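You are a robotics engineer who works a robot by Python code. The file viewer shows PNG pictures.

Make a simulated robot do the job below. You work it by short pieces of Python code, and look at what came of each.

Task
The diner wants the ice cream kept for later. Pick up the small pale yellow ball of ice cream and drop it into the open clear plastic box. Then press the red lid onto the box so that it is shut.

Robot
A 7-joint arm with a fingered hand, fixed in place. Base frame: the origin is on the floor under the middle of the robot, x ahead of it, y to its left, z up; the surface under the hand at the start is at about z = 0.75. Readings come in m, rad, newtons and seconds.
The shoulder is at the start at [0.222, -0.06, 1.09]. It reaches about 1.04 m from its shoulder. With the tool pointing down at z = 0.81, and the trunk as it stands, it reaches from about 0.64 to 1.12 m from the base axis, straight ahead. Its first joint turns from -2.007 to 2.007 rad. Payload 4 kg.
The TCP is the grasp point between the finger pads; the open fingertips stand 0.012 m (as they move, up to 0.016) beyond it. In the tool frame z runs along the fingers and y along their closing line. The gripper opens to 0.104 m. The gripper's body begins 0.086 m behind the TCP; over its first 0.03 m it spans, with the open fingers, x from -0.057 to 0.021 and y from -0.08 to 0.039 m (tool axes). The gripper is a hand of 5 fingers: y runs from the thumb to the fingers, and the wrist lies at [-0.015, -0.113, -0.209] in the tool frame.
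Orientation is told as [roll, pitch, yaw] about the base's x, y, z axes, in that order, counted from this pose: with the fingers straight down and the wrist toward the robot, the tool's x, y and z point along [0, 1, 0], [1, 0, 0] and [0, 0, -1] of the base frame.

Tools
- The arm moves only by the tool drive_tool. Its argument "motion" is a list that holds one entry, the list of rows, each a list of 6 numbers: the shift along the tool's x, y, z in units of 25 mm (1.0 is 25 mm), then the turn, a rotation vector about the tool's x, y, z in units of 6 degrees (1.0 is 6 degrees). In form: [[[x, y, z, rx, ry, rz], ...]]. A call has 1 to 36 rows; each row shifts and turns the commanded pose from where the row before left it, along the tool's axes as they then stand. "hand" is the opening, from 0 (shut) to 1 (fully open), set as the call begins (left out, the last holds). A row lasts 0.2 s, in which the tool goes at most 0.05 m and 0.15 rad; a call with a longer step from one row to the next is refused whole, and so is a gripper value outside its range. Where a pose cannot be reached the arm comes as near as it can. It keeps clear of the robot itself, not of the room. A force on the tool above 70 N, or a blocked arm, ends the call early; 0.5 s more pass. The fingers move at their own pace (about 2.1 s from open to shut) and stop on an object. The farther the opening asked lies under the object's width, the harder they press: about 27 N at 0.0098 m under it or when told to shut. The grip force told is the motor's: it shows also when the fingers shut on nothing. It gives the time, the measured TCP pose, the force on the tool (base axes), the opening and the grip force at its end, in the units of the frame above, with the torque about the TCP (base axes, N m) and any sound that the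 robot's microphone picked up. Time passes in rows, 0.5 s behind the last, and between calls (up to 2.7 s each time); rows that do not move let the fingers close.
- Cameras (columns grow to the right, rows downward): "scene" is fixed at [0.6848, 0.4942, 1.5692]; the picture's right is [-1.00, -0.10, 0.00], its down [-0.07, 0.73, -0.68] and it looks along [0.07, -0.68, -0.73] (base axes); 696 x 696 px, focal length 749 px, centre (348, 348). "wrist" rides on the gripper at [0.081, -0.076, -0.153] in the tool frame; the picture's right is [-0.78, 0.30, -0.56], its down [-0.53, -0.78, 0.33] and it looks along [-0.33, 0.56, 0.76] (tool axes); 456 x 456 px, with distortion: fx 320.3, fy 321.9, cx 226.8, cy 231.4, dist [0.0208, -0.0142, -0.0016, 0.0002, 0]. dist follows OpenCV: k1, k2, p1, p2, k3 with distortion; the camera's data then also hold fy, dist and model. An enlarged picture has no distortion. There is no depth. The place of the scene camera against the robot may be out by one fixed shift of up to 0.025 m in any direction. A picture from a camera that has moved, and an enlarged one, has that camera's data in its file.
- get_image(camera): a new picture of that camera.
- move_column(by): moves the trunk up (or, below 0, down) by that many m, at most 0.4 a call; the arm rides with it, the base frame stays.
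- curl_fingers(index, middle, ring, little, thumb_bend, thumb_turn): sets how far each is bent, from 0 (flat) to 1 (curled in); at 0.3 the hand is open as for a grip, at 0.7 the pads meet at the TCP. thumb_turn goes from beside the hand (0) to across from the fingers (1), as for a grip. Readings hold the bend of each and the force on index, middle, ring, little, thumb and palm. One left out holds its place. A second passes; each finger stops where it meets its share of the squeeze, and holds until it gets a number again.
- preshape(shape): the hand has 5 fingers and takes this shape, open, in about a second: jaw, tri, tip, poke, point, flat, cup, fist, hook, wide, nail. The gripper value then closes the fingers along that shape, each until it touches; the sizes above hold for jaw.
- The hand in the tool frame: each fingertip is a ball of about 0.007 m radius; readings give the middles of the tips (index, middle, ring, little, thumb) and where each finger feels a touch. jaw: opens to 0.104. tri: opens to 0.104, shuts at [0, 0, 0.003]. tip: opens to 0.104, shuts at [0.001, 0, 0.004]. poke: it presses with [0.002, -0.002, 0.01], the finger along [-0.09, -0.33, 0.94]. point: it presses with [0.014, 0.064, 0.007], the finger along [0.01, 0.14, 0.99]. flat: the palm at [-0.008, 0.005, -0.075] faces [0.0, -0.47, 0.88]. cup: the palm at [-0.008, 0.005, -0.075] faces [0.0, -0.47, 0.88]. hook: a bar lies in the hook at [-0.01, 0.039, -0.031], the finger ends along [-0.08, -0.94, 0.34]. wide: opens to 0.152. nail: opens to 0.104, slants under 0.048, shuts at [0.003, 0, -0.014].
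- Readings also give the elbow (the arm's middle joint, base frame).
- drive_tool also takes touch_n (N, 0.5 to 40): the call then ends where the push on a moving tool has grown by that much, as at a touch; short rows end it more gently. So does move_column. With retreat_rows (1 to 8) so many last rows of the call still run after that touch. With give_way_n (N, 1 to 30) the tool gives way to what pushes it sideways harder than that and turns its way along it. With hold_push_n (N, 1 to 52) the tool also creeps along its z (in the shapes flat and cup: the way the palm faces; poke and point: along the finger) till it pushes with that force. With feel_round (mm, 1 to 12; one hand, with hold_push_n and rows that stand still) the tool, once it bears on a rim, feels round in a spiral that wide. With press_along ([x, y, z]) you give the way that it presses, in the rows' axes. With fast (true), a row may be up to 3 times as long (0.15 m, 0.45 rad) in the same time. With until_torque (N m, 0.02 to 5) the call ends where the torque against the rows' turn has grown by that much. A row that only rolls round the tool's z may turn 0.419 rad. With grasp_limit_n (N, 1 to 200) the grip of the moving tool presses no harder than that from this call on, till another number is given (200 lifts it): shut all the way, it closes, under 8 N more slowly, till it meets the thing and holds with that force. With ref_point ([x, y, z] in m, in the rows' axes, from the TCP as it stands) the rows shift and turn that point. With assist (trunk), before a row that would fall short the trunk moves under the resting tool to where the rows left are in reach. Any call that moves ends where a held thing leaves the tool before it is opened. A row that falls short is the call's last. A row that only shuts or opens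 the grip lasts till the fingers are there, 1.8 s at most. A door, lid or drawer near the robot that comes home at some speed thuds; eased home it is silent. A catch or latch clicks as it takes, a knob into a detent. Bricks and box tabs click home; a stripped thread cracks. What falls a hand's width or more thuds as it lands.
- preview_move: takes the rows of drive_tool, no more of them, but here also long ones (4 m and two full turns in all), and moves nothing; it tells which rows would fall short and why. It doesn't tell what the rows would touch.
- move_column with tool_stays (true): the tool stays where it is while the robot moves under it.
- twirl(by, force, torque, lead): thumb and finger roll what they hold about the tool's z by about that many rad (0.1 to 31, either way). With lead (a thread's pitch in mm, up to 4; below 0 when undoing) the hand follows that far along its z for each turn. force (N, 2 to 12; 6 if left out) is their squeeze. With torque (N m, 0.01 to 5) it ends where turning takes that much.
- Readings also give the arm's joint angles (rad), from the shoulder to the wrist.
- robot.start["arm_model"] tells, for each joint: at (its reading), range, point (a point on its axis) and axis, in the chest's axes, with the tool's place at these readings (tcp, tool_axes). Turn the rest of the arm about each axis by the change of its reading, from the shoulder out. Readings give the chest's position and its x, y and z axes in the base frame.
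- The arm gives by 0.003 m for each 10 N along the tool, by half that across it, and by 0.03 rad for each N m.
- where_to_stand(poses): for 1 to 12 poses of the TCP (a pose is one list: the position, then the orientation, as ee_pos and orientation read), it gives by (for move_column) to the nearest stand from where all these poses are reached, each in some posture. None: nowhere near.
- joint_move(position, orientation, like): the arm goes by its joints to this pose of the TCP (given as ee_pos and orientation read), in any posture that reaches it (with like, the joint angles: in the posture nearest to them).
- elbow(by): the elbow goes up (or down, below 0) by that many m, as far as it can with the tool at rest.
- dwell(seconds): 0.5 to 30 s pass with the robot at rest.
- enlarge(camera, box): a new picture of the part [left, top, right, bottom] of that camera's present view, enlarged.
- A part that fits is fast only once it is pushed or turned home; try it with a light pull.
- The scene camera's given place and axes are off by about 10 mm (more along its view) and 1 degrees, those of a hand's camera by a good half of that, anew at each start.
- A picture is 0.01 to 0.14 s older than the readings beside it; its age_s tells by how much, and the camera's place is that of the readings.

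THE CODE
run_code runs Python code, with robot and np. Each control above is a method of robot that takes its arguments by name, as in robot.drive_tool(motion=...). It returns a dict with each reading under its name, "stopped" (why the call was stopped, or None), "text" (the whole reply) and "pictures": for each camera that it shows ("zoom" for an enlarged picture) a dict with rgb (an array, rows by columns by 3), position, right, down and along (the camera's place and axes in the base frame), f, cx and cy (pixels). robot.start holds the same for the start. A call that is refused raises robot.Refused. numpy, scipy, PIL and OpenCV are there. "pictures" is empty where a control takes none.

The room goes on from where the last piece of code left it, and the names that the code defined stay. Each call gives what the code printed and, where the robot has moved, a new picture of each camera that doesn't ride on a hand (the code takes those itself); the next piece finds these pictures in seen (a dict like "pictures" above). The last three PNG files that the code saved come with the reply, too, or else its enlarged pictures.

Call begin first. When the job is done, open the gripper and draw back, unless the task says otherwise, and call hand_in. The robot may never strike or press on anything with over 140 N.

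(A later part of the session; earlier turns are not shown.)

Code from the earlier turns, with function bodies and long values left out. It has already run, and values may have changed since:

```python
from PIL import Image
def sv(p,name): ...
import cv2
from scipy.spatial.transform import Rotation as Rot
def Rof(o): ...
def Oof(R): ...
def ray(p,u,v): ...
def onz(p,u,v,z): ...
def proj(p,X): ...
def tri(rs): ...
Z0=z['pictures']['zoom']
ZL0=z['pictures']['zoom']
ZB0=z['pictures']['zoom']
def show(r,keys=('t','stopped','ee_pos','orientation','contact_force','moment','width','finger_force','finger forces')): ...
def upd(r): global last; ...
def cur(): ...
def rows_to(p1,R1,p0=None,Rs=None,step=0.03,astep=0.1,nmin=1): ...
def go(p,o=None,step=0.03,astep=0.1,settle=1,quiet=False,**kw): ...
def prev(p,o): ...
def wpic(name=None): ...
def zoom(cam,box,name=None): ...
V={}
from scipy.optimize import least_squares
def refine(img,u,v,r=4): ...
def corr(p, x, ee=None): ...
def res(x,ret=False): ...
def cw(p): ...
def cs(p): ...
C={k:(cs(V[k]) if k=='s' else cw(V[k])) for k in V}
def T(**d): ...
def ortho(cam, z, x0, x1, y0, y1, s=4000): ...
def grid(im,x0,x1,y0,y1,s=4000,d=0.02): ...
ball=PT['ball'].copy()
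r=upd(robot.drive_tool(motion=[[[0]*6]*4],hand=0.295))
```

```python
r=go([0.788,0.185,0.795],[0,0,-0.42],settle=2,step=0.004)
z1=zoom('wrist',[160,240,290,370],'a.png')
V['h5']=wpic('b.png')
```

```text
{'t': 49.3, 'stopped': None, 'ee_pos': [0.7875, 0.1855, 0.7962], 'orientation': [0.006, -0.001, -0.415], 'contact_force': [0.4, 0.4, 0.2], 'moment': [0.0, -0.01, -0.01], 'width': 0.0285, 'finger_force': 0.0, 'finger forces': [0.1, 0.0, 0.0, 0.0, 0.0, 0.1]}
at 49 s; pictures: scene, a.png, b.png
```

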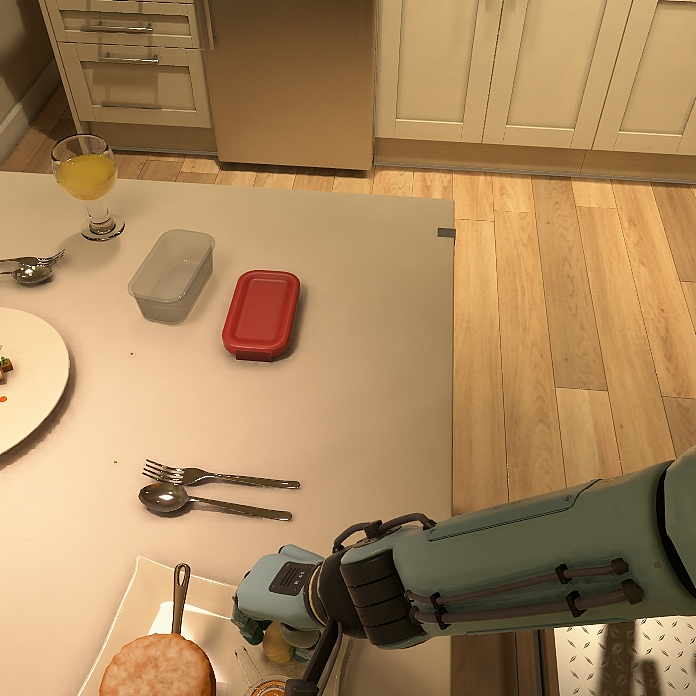

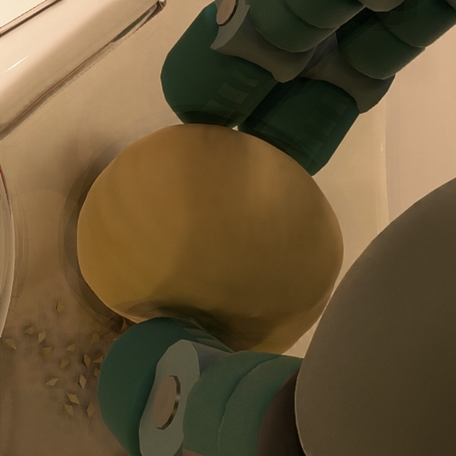

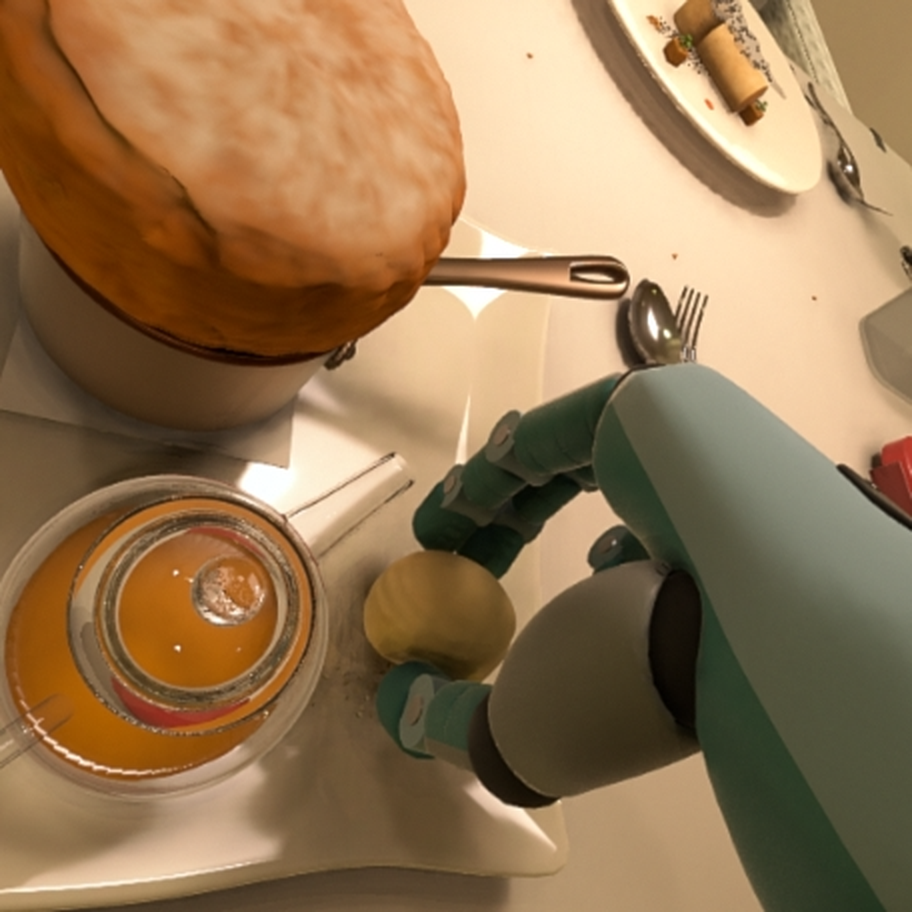

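```python
r=upd(robot.dwell(seconds=5)); show(r)
z2=zoom('wrist',[160,240,290,370],'a.png')
def ballc(z):
    im=z['rgb'].astype(float); m=(im[...,2]<0.42*im[...,0])&(im[...,1]>0.6*im[...,0])&(im[...,0]>50)&(im[...,0]>im[...,1])
    n,l,st,c=cv2.connectedComponentsWithStats(m.astype('u1')); i=1+np.argmax(st[1:,4]); return c[i],st[i]
print(ballc(z1),ballc(z2))
```

```text
{'t': 54.3, 'stopped': None, 'ee_pos': [0.7876, 0.1856, 0.7961], 'orientation': [0.006, -0.001, -0.415], 'contact_force': [-0.5, -0.9, 0.4], 'moment': [0.03, 0.0, 0.0], 'width': 0.0285, 'finger_force': 0.0, 'finger forces': [0.0, 0.0, 0.1, 0.0, 0.0, 0.0]}
(array([196.6788, 239.1243]), array([   23,   121,   320,   258, 49119], dtype=int32)) (array([196.8741, 239.0387]), array([   21,   120,   322,   258, 49078], dtype=int32))
at 54 s; pictures: scene, a.png
```

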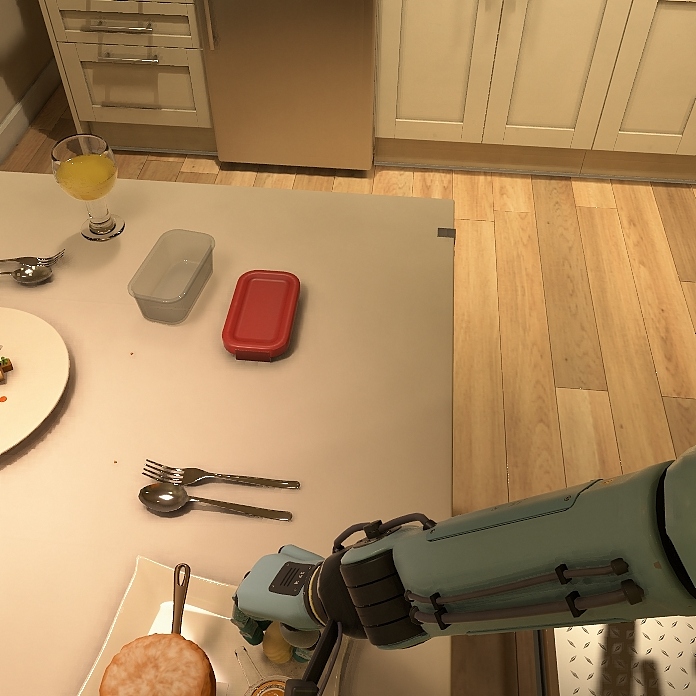

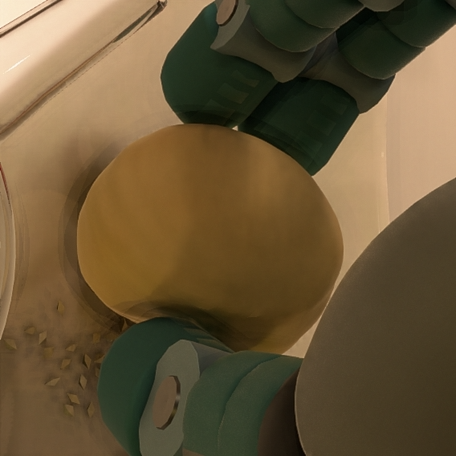

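```python
B=(0.97,1.12,-0.46,-0.26)
C['zb']=cs(ZB0); C['zl']=cs(ZL0); C['z0']=cw(Z0)
ims=[grid(ortho(C[k],0.80,*B,s=2500),*B,s=2500) for k in ['w2','w3','w4','w5','w6','zb']]
Image.fromarray(np.vstack([np.hstack(ims[:2]),np.hstack(ims[2:4]),np.hstack(ims[4:])])).save('a.png')
B=(0.82,0.96,-0.41,-0.21)
ims=[grid(ortho(C[k],0.77,*B,s=2500),*B,s=2500) for k in ['w1','w3','w4','w5','z0','zl']]
Image.fromarray(np.vstack([np.hstack(ims[:2]),np.hstack(ims[2:4]),np.hstack(ims[4:])])).save('b.png')
```

```text
at 54 s; pictures: a.png, b.png
```

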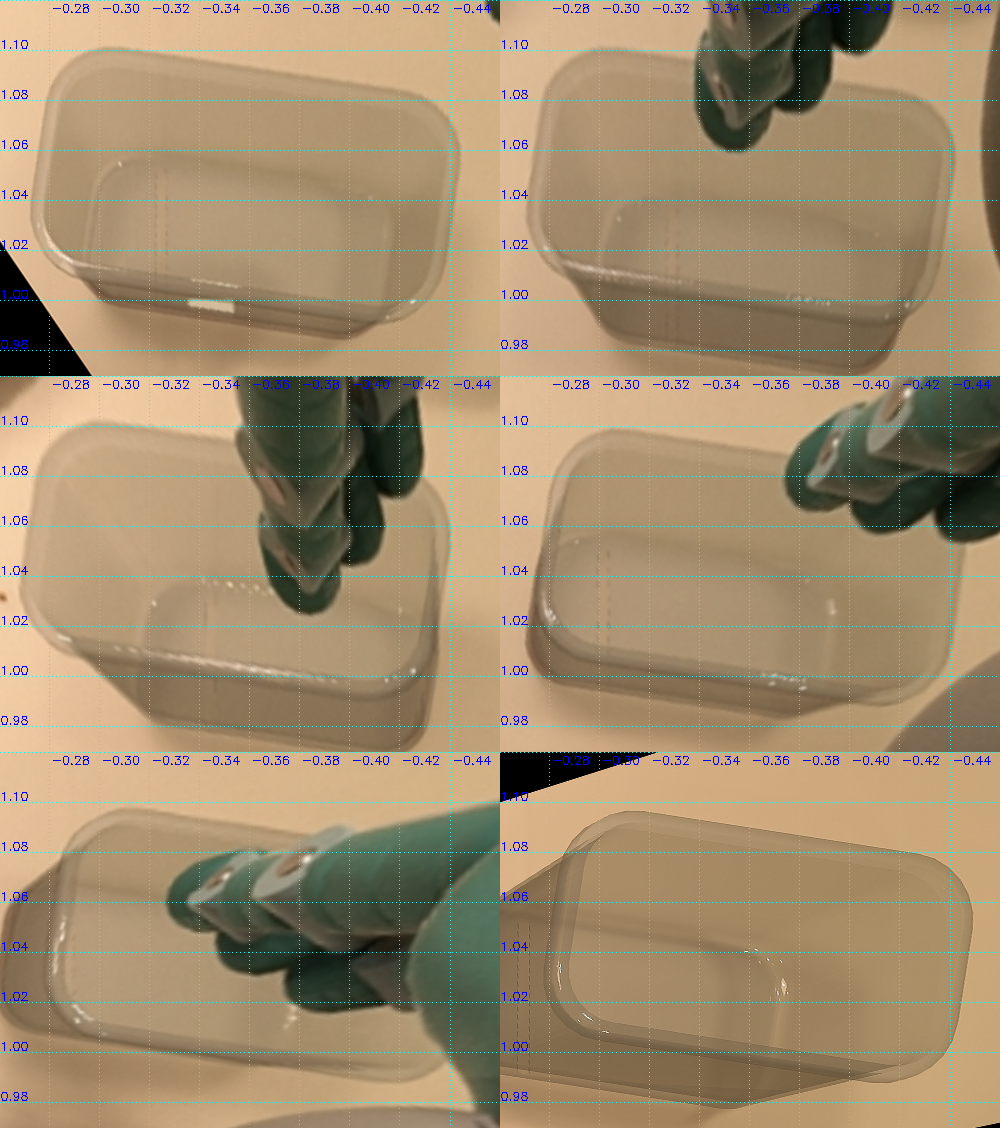

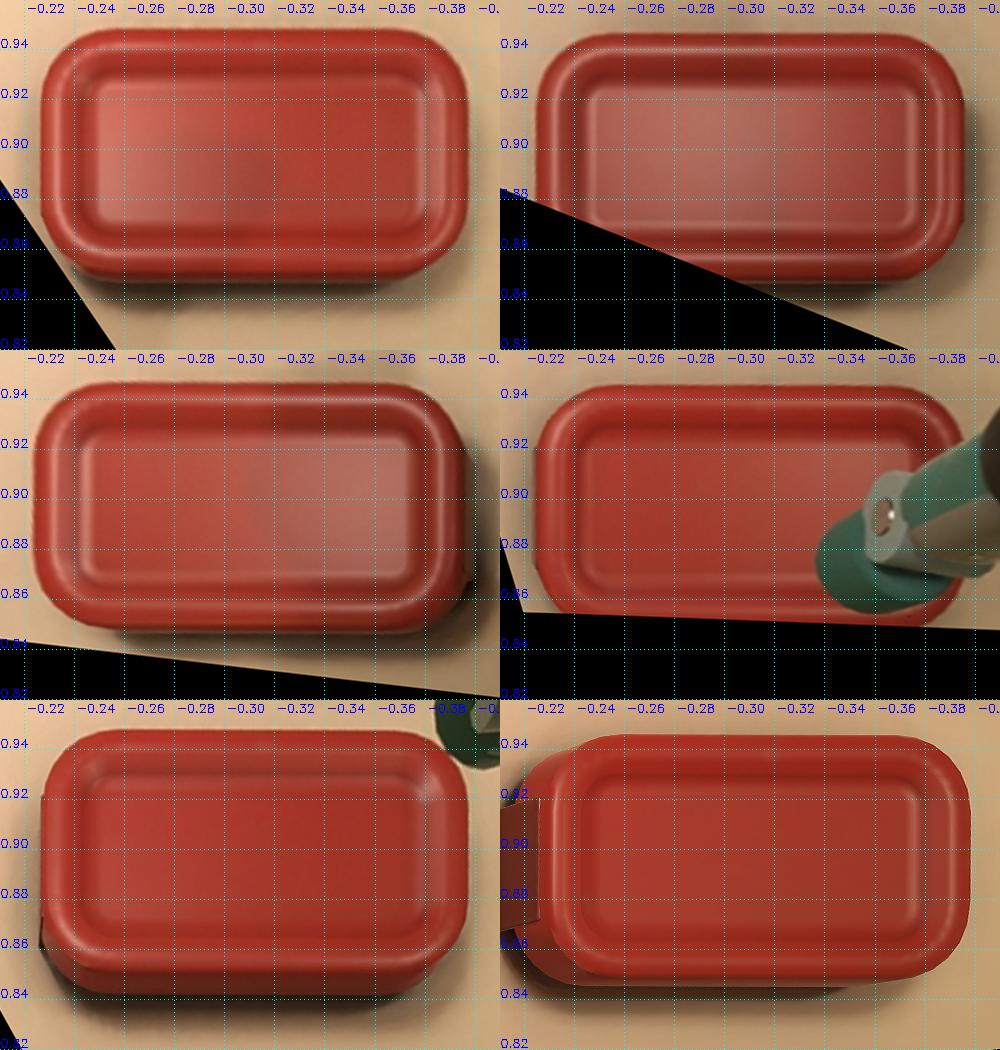

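```python
from scipy.ndimage import map_coordinates, gaussian_filter
def rrect(a,b,r,n=120):
    # a: half size along local x, b: along local y
    P=[];N=[]
    for sx,sy,t0 in [(1,1,0),(-1,1,np.pi/2),(-1,-1,np.pi),(1,-1,1.5*np.pi)]:
        for t in np.linspace(t0,t0+np.pi/2,7):
            P.append([sx*(a-r)+r*np.cos(t),sy*(b-r)+r*np.sin(t)]);N.append([np.cos(t),np.sin(t)])
        if sx*sy>0:
            for s in np.linspace(1,-1,10)[1:-1]: P.append([sx*s*(a-r),sy*b]);N.append([0,sy])
        else:
            for s in np.linspace(1,-1,18)[1:-1]: P.append([sx*a,sy*s*(b-r)]);N.append([sx,0])
    return np.array(P),np.array(N,float)
def pose(x):
    M=np.eye(4); M[:3,:3]=Rot.from_euler('xyz',x[3:6]).as_matrix(); M[:3,3]=x[:3]; return M
def app(M,P): return P@M[:3,:3].T+M[:3,3]
def ring(a,b,r,z):
    P,N=rrect(a,b,r); return np.c_[P,np.full(len(P),z)]
def hull_sd(H,Q):
    # signed distance of Q to convex hull of H
    from scipy.spatial import ConvexHull
    e=ConvexHull(H).equations
    return (Q@e[:,:2].T+e[:,2]).max(1)
def handmask(im):
    im=im.astype(float); m=(im[...,1]>0.93*im[...,0])|(im.sum(2)<150)
    return cv2.dilate(m.astype('u1'),np.ones((9,9)))>0
def edges(cam,H,chan,w,sig=0.6,mask=None,thr=2):
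    from scipy.spatial import ConvexHull
    hv=H[ConvexHull(H).vertices]; out=[]
    g=gaussian_filter(chan,sig); sz=chan.shape[0]
    seg=np.roll(hv,-1,0)-hv; L=np.linalg.norm(seg,axis=1); cum=np.r_[0,np.cumsum(L)]
    for s in np.linspace(0,cum[-1],140,endpoint=False):
        i=np.searchsorted(cum,s,'right')-1; t=seg[i]/L[i]; p=hv[i]+t*(s-cum[i]); n=np.array([t[1],-t[0]])
        d=np.arange(-w,w+.01,.25); Q=p+d[:,None]*n
        if Q.min()<2 or Q.max()>sz-3: continue
        if mask is not None and mask[Q[:,1].astype(int),Q[:,0].astype(int)].any(): continue
        pr=np.mean([map_coordinates(g,[Q[:,1]+k*t[1],Q[:,0]+k*t[0]],order=1) for k in(-1,0,1)],0)
        gr=np.gradient(pr)*4; j=np.argmax(gr)
        if 0<j<len(d)-1 and gr[j]>thr:
            lo,hi=max(j-4,0),min(j+5,len(d)); ww=np.clip(gr[lo:hi]-.5*gr[j],0,None)
            out.append(p+n*(ww@d[lo:hi])/ww.sum())
    return np.array(out)
# box: x,y,yaw,ztop,a,b,r,lipdrop,a0,b0,r0,zb
def boxpts(q):
    x,y,yaw,zt,a,b,r,h,a0,b0,r0,zb=q
    P=np.vstack([ring(a,b,r,zt-0.002),ring(a-0.002,b-0.002,r-0.002,zt),ring(a,b,r,zt-h),ring(a0,b0,r0,zb)])
    return app(pose([x,y,0,0,0,yaw]),P)
qb=np.array([1.044,-0.359,-0.15,0.808,0.046,0.082,0.022,0.004,0.037,0.072,0.018,0.751])
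ks=['w1','w2','w3','w4','w5','w6','z0','zb']
for wd in (4,2.5,2):
    E={}
    for k in ks:
        cam=C[k]; im=cam['rgb'].astype(float); sc=3 if k in('zb','z0') else 1
        E[k]=edges(cam,proj(cam,boxpts(qb)),im[...,0],wd*sc,0.6*sc**.5,None if k=='zb' else handmask(cam['rgb']),thr=1.5/sc)
    def rb(q):
        P=boxpts(q); return np.r_[np.concatenate([hull_sd(proj(C[k],P),E[k])/C[k]['f']*np.linalg.norm(C[k]['position']-[1.044,-.36,.8])*1000 for k in ks]),(q[7]-0.004)*1000,(q[11]-0.751)*500]
    s=least_squares(rb,qb,x_scale=0.001,loss='soft_l1',f_scale=0.5); qb=s.x; print(qb,np.median(np.abs(s.fun)))
def overlay(cam,P,E=None,sc=2,crop=True):
    from scipy.spatial import ConvexHull
    im=cv2.resize(cam['rgb'],None,fx=sc,fy=sc,interpolation=cv2.INTER_CUBIC); H=(proj(cam,P)+.5)*sc-.5
    hv=H[ConvexHull(H).vertices]; cv2.polylines(im,[(hv*8).astype('i')],True,(0,255,0),1,cv2.LINE_AA,3)
    if E is not None:
        for e in (E+.5)*sc-.5: cv2.circle(im,tuple(e.round().astype(int).tolist()),1,(0,0,255),-1)
    if crop:
        c=(hv.max(0)+hv.min(0))/2; h=(hv.max(0)-hv.min(0)).max()/2+15
        M=np.array([[200/h,0,200-c[0]*200/h],[0,200/h,200-c[1]*200/h]]); im=cv2.warpAffine(im,M,(400,400),flags=cv2.INTER_CUBIC)
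    return im
ims=[overlay(C[k],boxpts(qb),E[k],1 if k in('zb','z0') else 2) for k in ks]+[np.zeros((400,400,3),'u1')]
Image.fromarray(np.vstack([np.hstack(ims[i:i+3]) for i in(0,3,6)])).save('a.png')
```

```text
[ 1.0413 -0.3572 -0.1492  0.8087  0.0456  0.0815  0.0266  0.0015  0.0358
  0.0714  0.0219  0.7494] 0.5953553120184609
[ 1.0408 -0.3571 -0.1519  0.809   0.0452  0.0814  0.0266  0.0015  0.0354
  0.0712  0.022   0.749 ] 0.52676082756102
[ 1.0407 -0.357  -0.1521  0.8091  0.045   0.0814  0.0263  0.0015  0.0354
  0.0712  0.0221  0.7491] 0.5176208892221785
at 54 s; pictures: a.png
```

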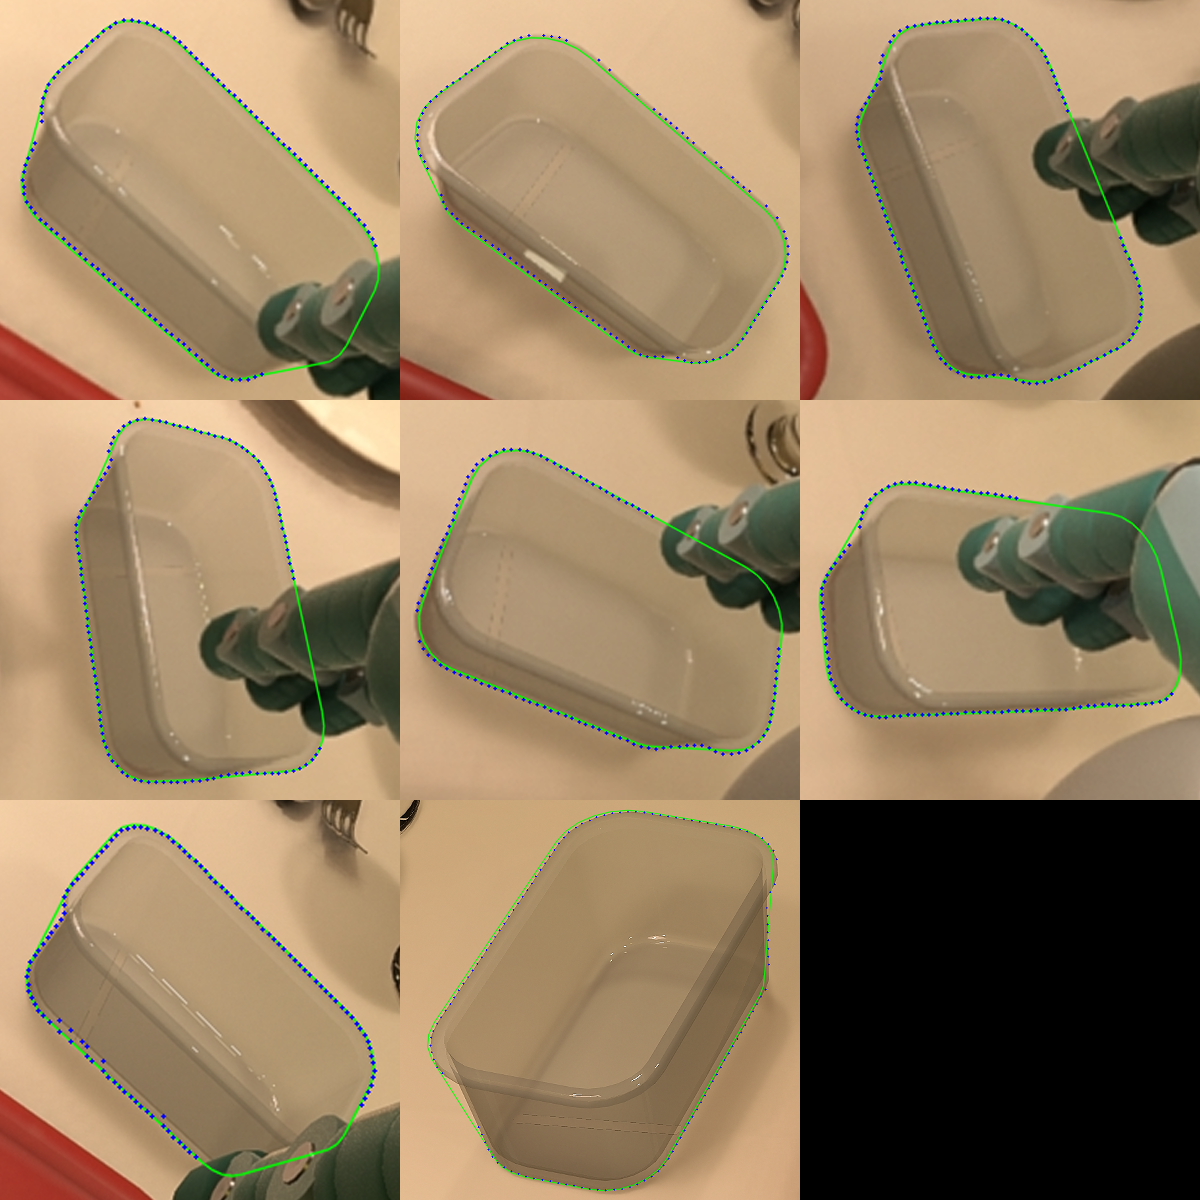

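```python
r=go([0.788,0.180,0.865],[0,0,-0.42],settle=1,step=0.007)
z2=zoom('wrist',[160,240,290,370]); print(ballc(z2))
r=go([0.80,0.05,0.865],[0,0,-0.3],settle=1,step=0.010)
print(r['joint angles'])
V['h6']=wpic('a.png')
prev([1.0407,-0.357,0.865],[0,0,-0.15])
```

```text
{'t': 56.8, 'stopped': None, 'ee_pos': [0.7867, 0.1804, 0.8654], 'orientation': [0.007, -0.001, -0.422], 'contact_force': [0.1, 0.0, -0.2], 'moment': [-0.01, 0.02, -0.01], 'width': 0.0285, 'finger_force': 0.1, 'finger forces': [0.0, 0.1, 0.1, 0.0, 0.0, 0.0]}
(array([211.5616, 232.9545]), array([   78,   123,   265,   231, 43409], dtype=int32))
{'t': 60.0, 'stopped': None, 'ee_pos': [0.8007, 0.0475, 0.8647], 'orientation': [-0.004, 0.004, -0.301], 'contact_force': [-0.9, -0.8, -0.2], 'moment': [-0.02, -0.01, 0.04], 'width': 0.0285, 'finger_force': 0.0, 'finger forces': [0.1, 0.0, 0.0, 0.0, 0.1, 0.0]}
[-0.754, 0.761, -0.616, 2.054, -0.138, -0.098, 0.831]
every row is in reach
fingertips at the last pose, as now bent (base frame): [[1.065, -0.35, 0.862], [1.062, -0.367, 0.863], [1.031, -0.378, 0.923], [1.029, -0.39, 0.929], [1.018, -0.352, 0.864]]
at 60 s; pictures: scene, a.png
```

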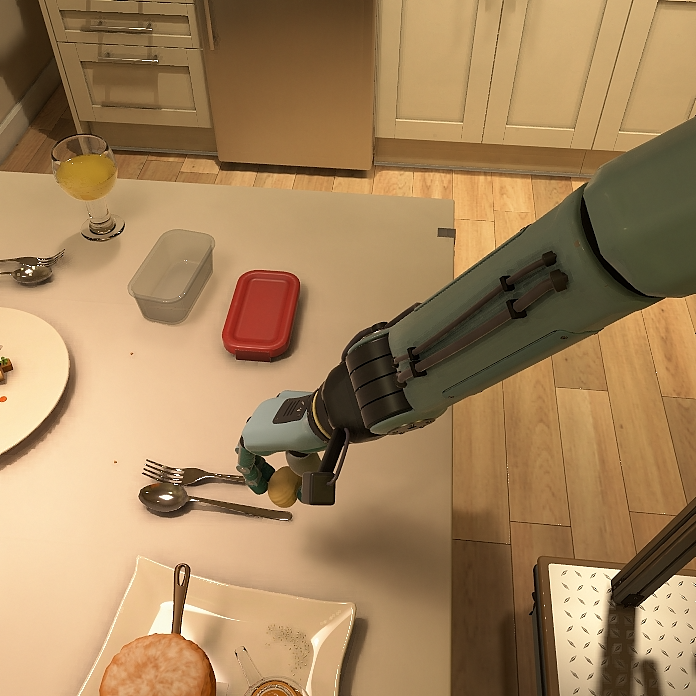

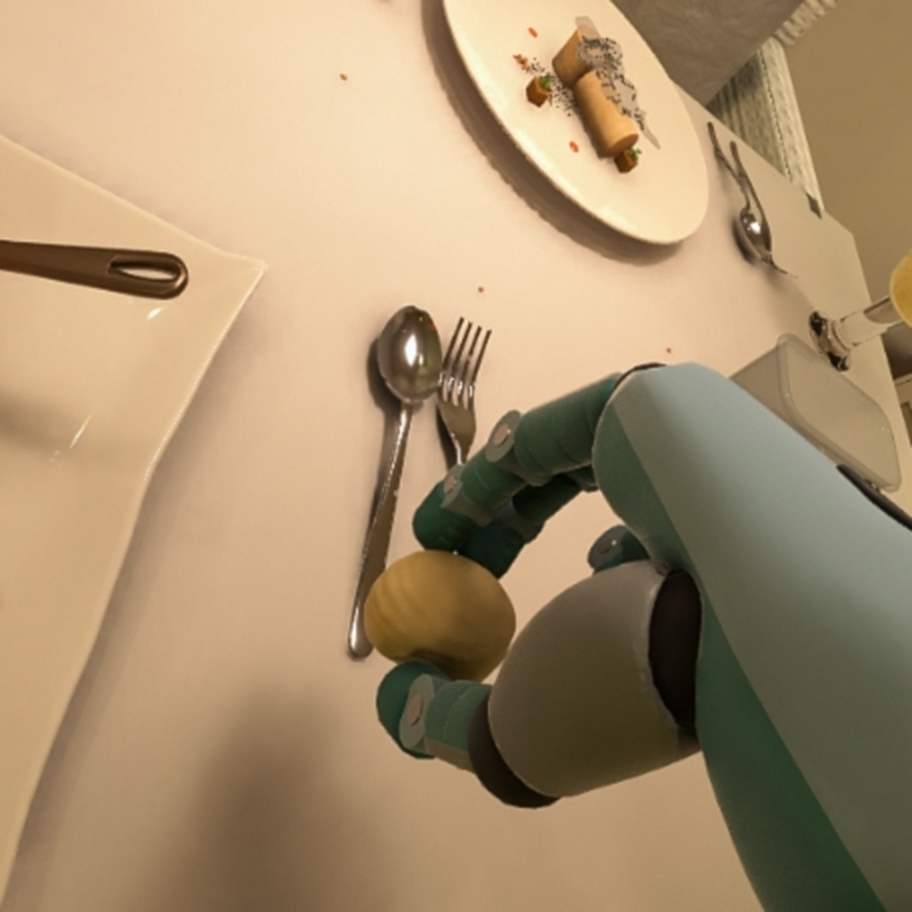

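```python
r=go([0.97,-0.22,0.865],[0,0,-0.2],settle=0,step=0.012)
r=go([1.0407,-0.357,0.860],[0,0,-0.152],settle=2,step=0.010)
print(r['joint angles'])
V['h7']=wpic('a.png')
zs=zoom('scene',[100,160,270,330],'b.png')
prev([1.0407,-0.357,0.812],[0,0,-0.152])
```

```text
{'t': 66.6, 'stopped': None, 'ee_pos': [0.9704, -0.2184, 0.8664], 'orientation': [-0.006, -0.001, -0.202], 'contact_force': [-0.2, 0.6, -0.5], 'moment': [0.01, -0.02, -0.03], 'width': 0.0285, 'finger_force': 0.0, 'finger forces': [0.0, 0.0, 0.0, 0.0, 0.1, 0.0]}
{'t': 70.5, 'stopped': None, 'ee_pos': [1.0404, -0.3569, 0.8584], 'orientation': [0.01, -0.001, -0.147], 'contact_force': [0.2, 0.1, -0.3], 'moment': [-0.01, -0.01, 0.01], 'width': 0.0285, 'finger_force': 0.0, 'finger forces': [0.0, 0.0, 0.0, 0.0, 0.1, 0.0]}
[0.627, 1.274, 0.628, 0.841, -0.658, 0.532, 0.019]
every row is in reach
fingertips at the last pose, as now bent (base frame): [[1.065, -0.352, 0.808], [1.062, -0.37, 0.81], [1.031, -0.38, 0.87], [1.028, -0.391, 0.876], [1.018, -0.354, 0.81]]
at 71 s; pictures: scene, a.png, b.png
```

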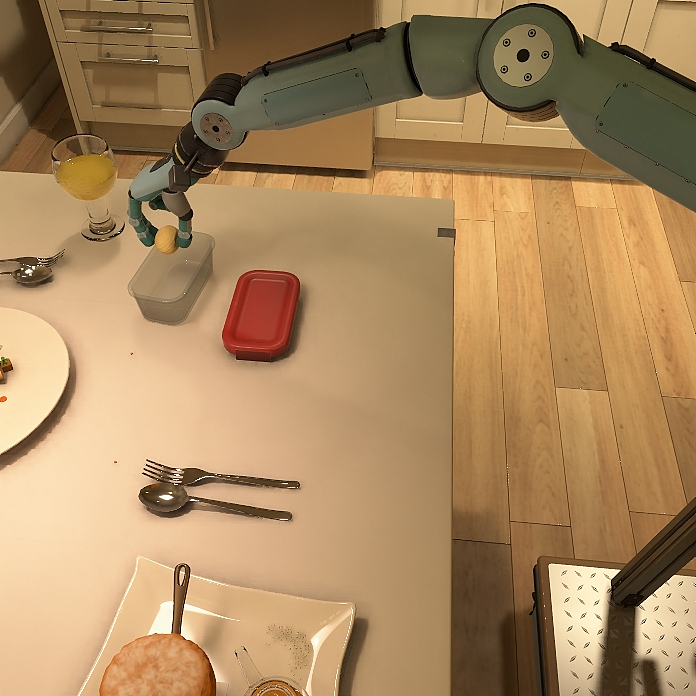

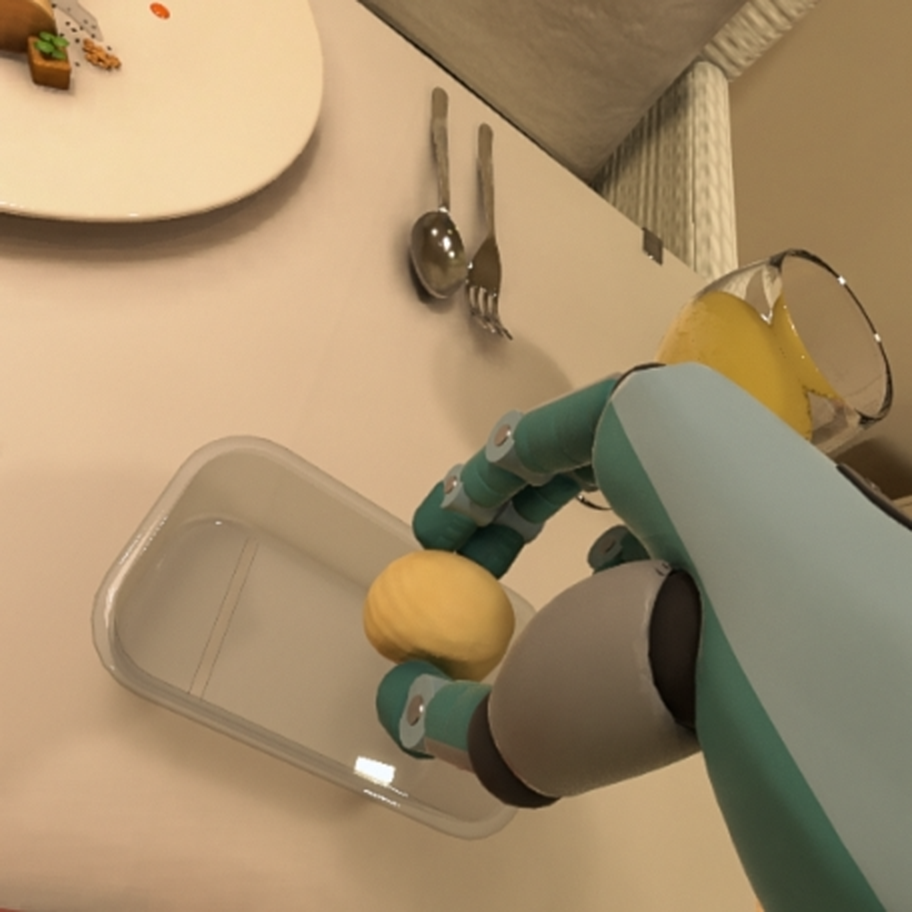

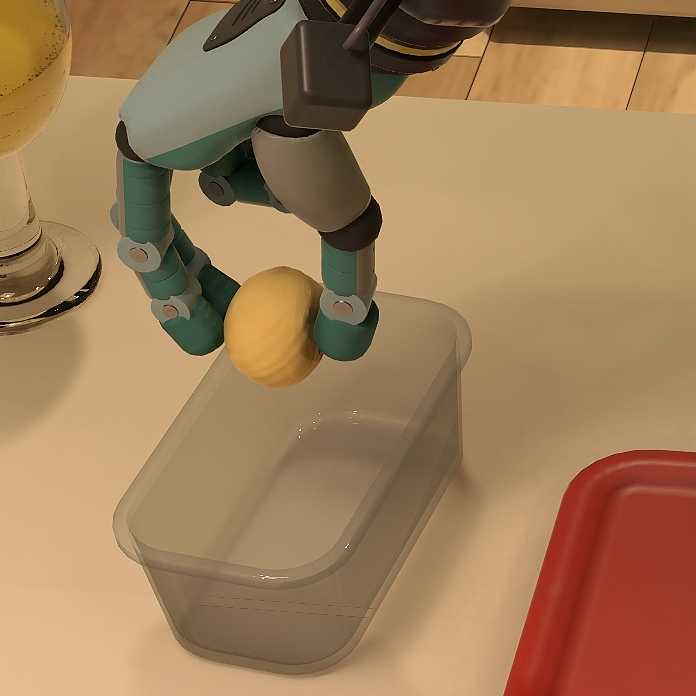

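```python
r=go([1.039,-0.357,0.814],[0,0,-0.152],settle=2,step=0.006,touch_n=3)
V['h8']=wpic('a.png')
if not r['stopped']:
    r=upd(robot.drive_tool(motion=[[[0]*6]*6],hand=0.45)); show(r); print(r['fingertips'])
V['h9']=wpic('b.png')
zs=zoom('scene',[100,160,270,330],'c.png')
```

```text
{'t': 72.9, 'stopped': None, 'ee_pos': [1.0394, -0.3574, 0.8156], 'orientation': [0.0, -0.002, -0.157], 'contact_force': [-0.2, 0.0, 0.1], 'moment': [0.0, -0.02, 0.01], 'width': 0.0285, 'finger_force': 0.1, 'finger forces': [0.1, 0.0, 0.1, 0.0, 0.0, 0.0]}
{'t': 75.2, 'stopped': None, 'ee_pos': [1.0391, -0.357, 0.8167], 'orientation': [0.0, -0.002, -0.158], 'contact_force': [0.8, 0.6, 3.3], 'moment': [-0.01, -0.01, -0.02], 'width': 0.0468, 'finger_force': 0.0, 'finger forces': [0.0, 2.2, 0.0, 0.1, 3.2, 0.0]}
['touch: [-, [-0.0085, 0.0389, 0.0046], -, -, [0.0045, -0.0376, 0.0061]]']
[[0.0085, 0.0301, 0.004], [-0.0087, 0.03, 0.0038], [-0.0236, -0.0073, -0.0564], [-0.0359, -0.0078, -0.0622], [0.0007, -0.0311, 0.0037]]
at 75 s; pictures: scene, a.png, b.png, c.png
```

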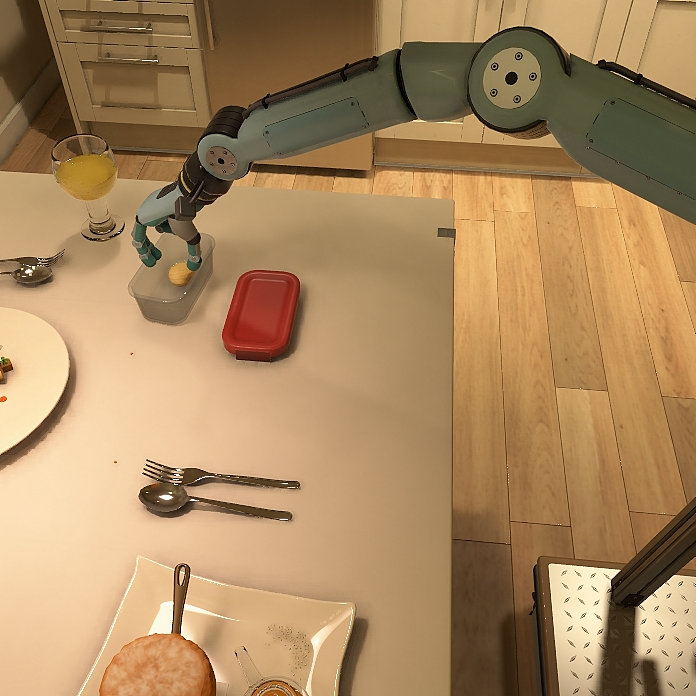

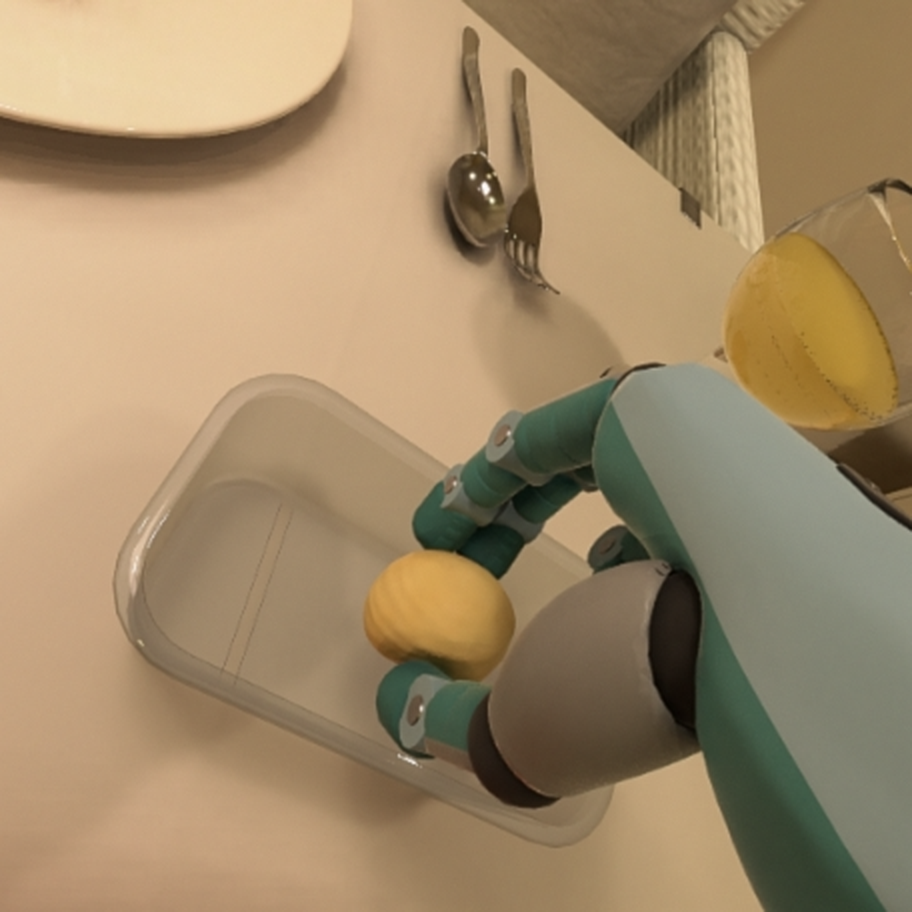

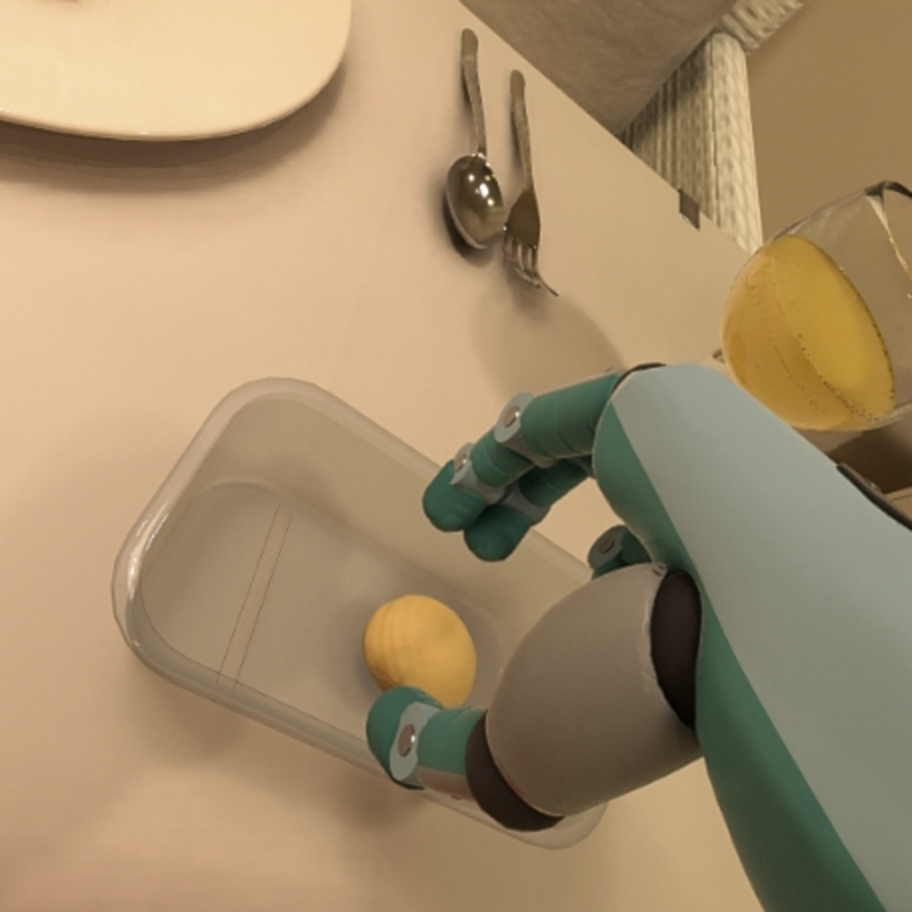

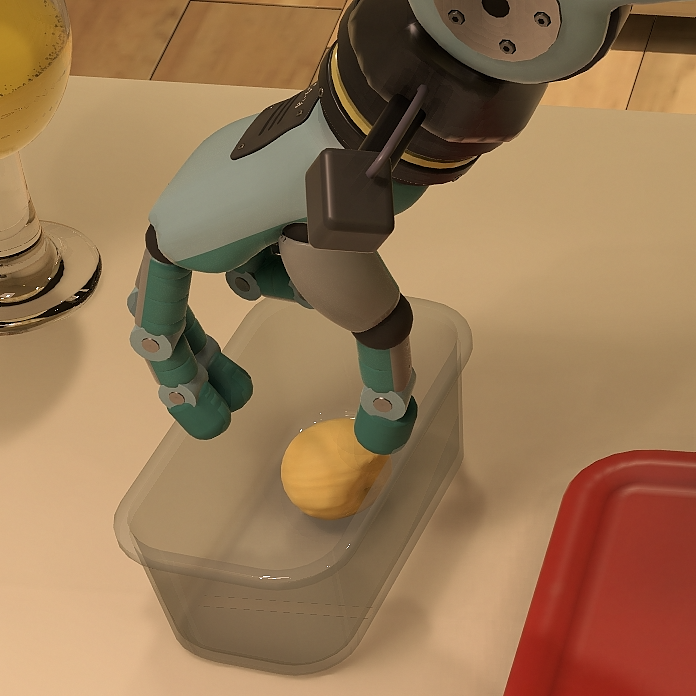

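```python
r=upd(robot.drive_tool(motion=[[[0]*6]*4],hand=0.33)); show(r)
r=go([1.039,-0.357,0.86],[0,0,-0.152],settle=1,step=0.008)
r=go([1.02,-0.42,0.87],[0,0,0],settle=3,step=0.015)
V['b1']=wpic('a.png')
r=go([0.90,-0.37,0.87],[0,0,0],settle=3,step=0.02)
r=upd(robot.preshape(shape='wide')); print(r['text'])
V['b2']=wpic('b.png')
zs=zoom('scene',[115,215,231,331],'c.png')
```

```text
{'t': 76.5, 'stopped': None, 'ee_pos': [1.0398, -0.3563, 0.8158], 'orientation': [0.0, -0.002, -0.157], 'contact_force': [0.1, -0.7, 0.7], 'moment': [-0.01, 0.02, 0.0], 'width': 0.0342, 'finger_force': 0.1, 'finger forces': [0.1, 0.0, 0.0, 0.1, 0.0, 0.1]}
{'t': 78.5, 'stopped': None, 'ee_pos': [1.0371, -0.3586, 0.8609], 'orientation': [-0.006, -0.002, -0.148], 'contact_force': [-0.5, 0.1, 0.2], 'moment': [0.0, -0.01, 0.02], 'width': 0.0335, 'finger_force': 0.0, 'finger forces': [0.0, 0.0, 0.1, 0.0, 0.1, 0.0]}
{'t': 81.1, 'stopped': None, 'ee_pos': [1.0221, -0.4181, 0.8676], 'orientation': [0.002, 0.004, -0.004], 'contact_force': [-0.3, 0.4, 0.1], 'moment': [0.02, 0.02, -0.03], 'width': 0.0335, 'finger_force': 0.1, 'finger forces': [0.0, 0.0, 0.0, 0.0, 0.0, 0.1]}
{'t': 84.2, 'stopped': None, 'ee_pos': [0.9011, -0.3715, 0.8719], 'orientation': [0.0, -0.003, 0.005], 'contact_force': [0.3, 0.5, 0.3], 'moment': [-0.01, 0.0, -0.04], 'width': 0.0335, 'finger_force': 0.0, 'finger forces': [0.0, 0.0, 0.1, 0.0, 0.0, 0.1]}
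t: 85.1
ee_pos: [0.9009, -0.3715, 0.8723]
orientation: [0.0, -0.003, 0.005]
contact_force: [-0.8, -0.3, 0.0]
moment: [0.03, -0.03, 0.01]
width: 0.1456
finger_force: 0.0
shape: wide
bend: [0.15, 0.18, 0.21, 0.15, 0.0, 1.0]
finger forces: [0.0, 0.0, 0.0, 0.1, 0.0, 0.1]
fingertips: [[0.0075, 0.0807, -0.0129], [-0.0114, 0.0795, -0.0095], [-0.0288, 0.0738, -0.0106], [-0.0473, 0.0687, -0.029], [0.0003, -0.0807, -0.0106]]
joint angles: [0.932, 1.031, 0.684, 1.454, -0.668, 0.278, -0.101]
elbow: [0.4695, -0.3501, 1.2857]
trunk travel left (down, up): [-0.625, 0.285]
chest position: [0.2216, -0.0019, 1.0918]
chest axes: [[1.0, 0.0, -0.001], [0.0, 1.0, 0.001], [0.001, -0.001, 1.0]]
at 85 s; pictures: scene, a.png, b.png, c.png
```

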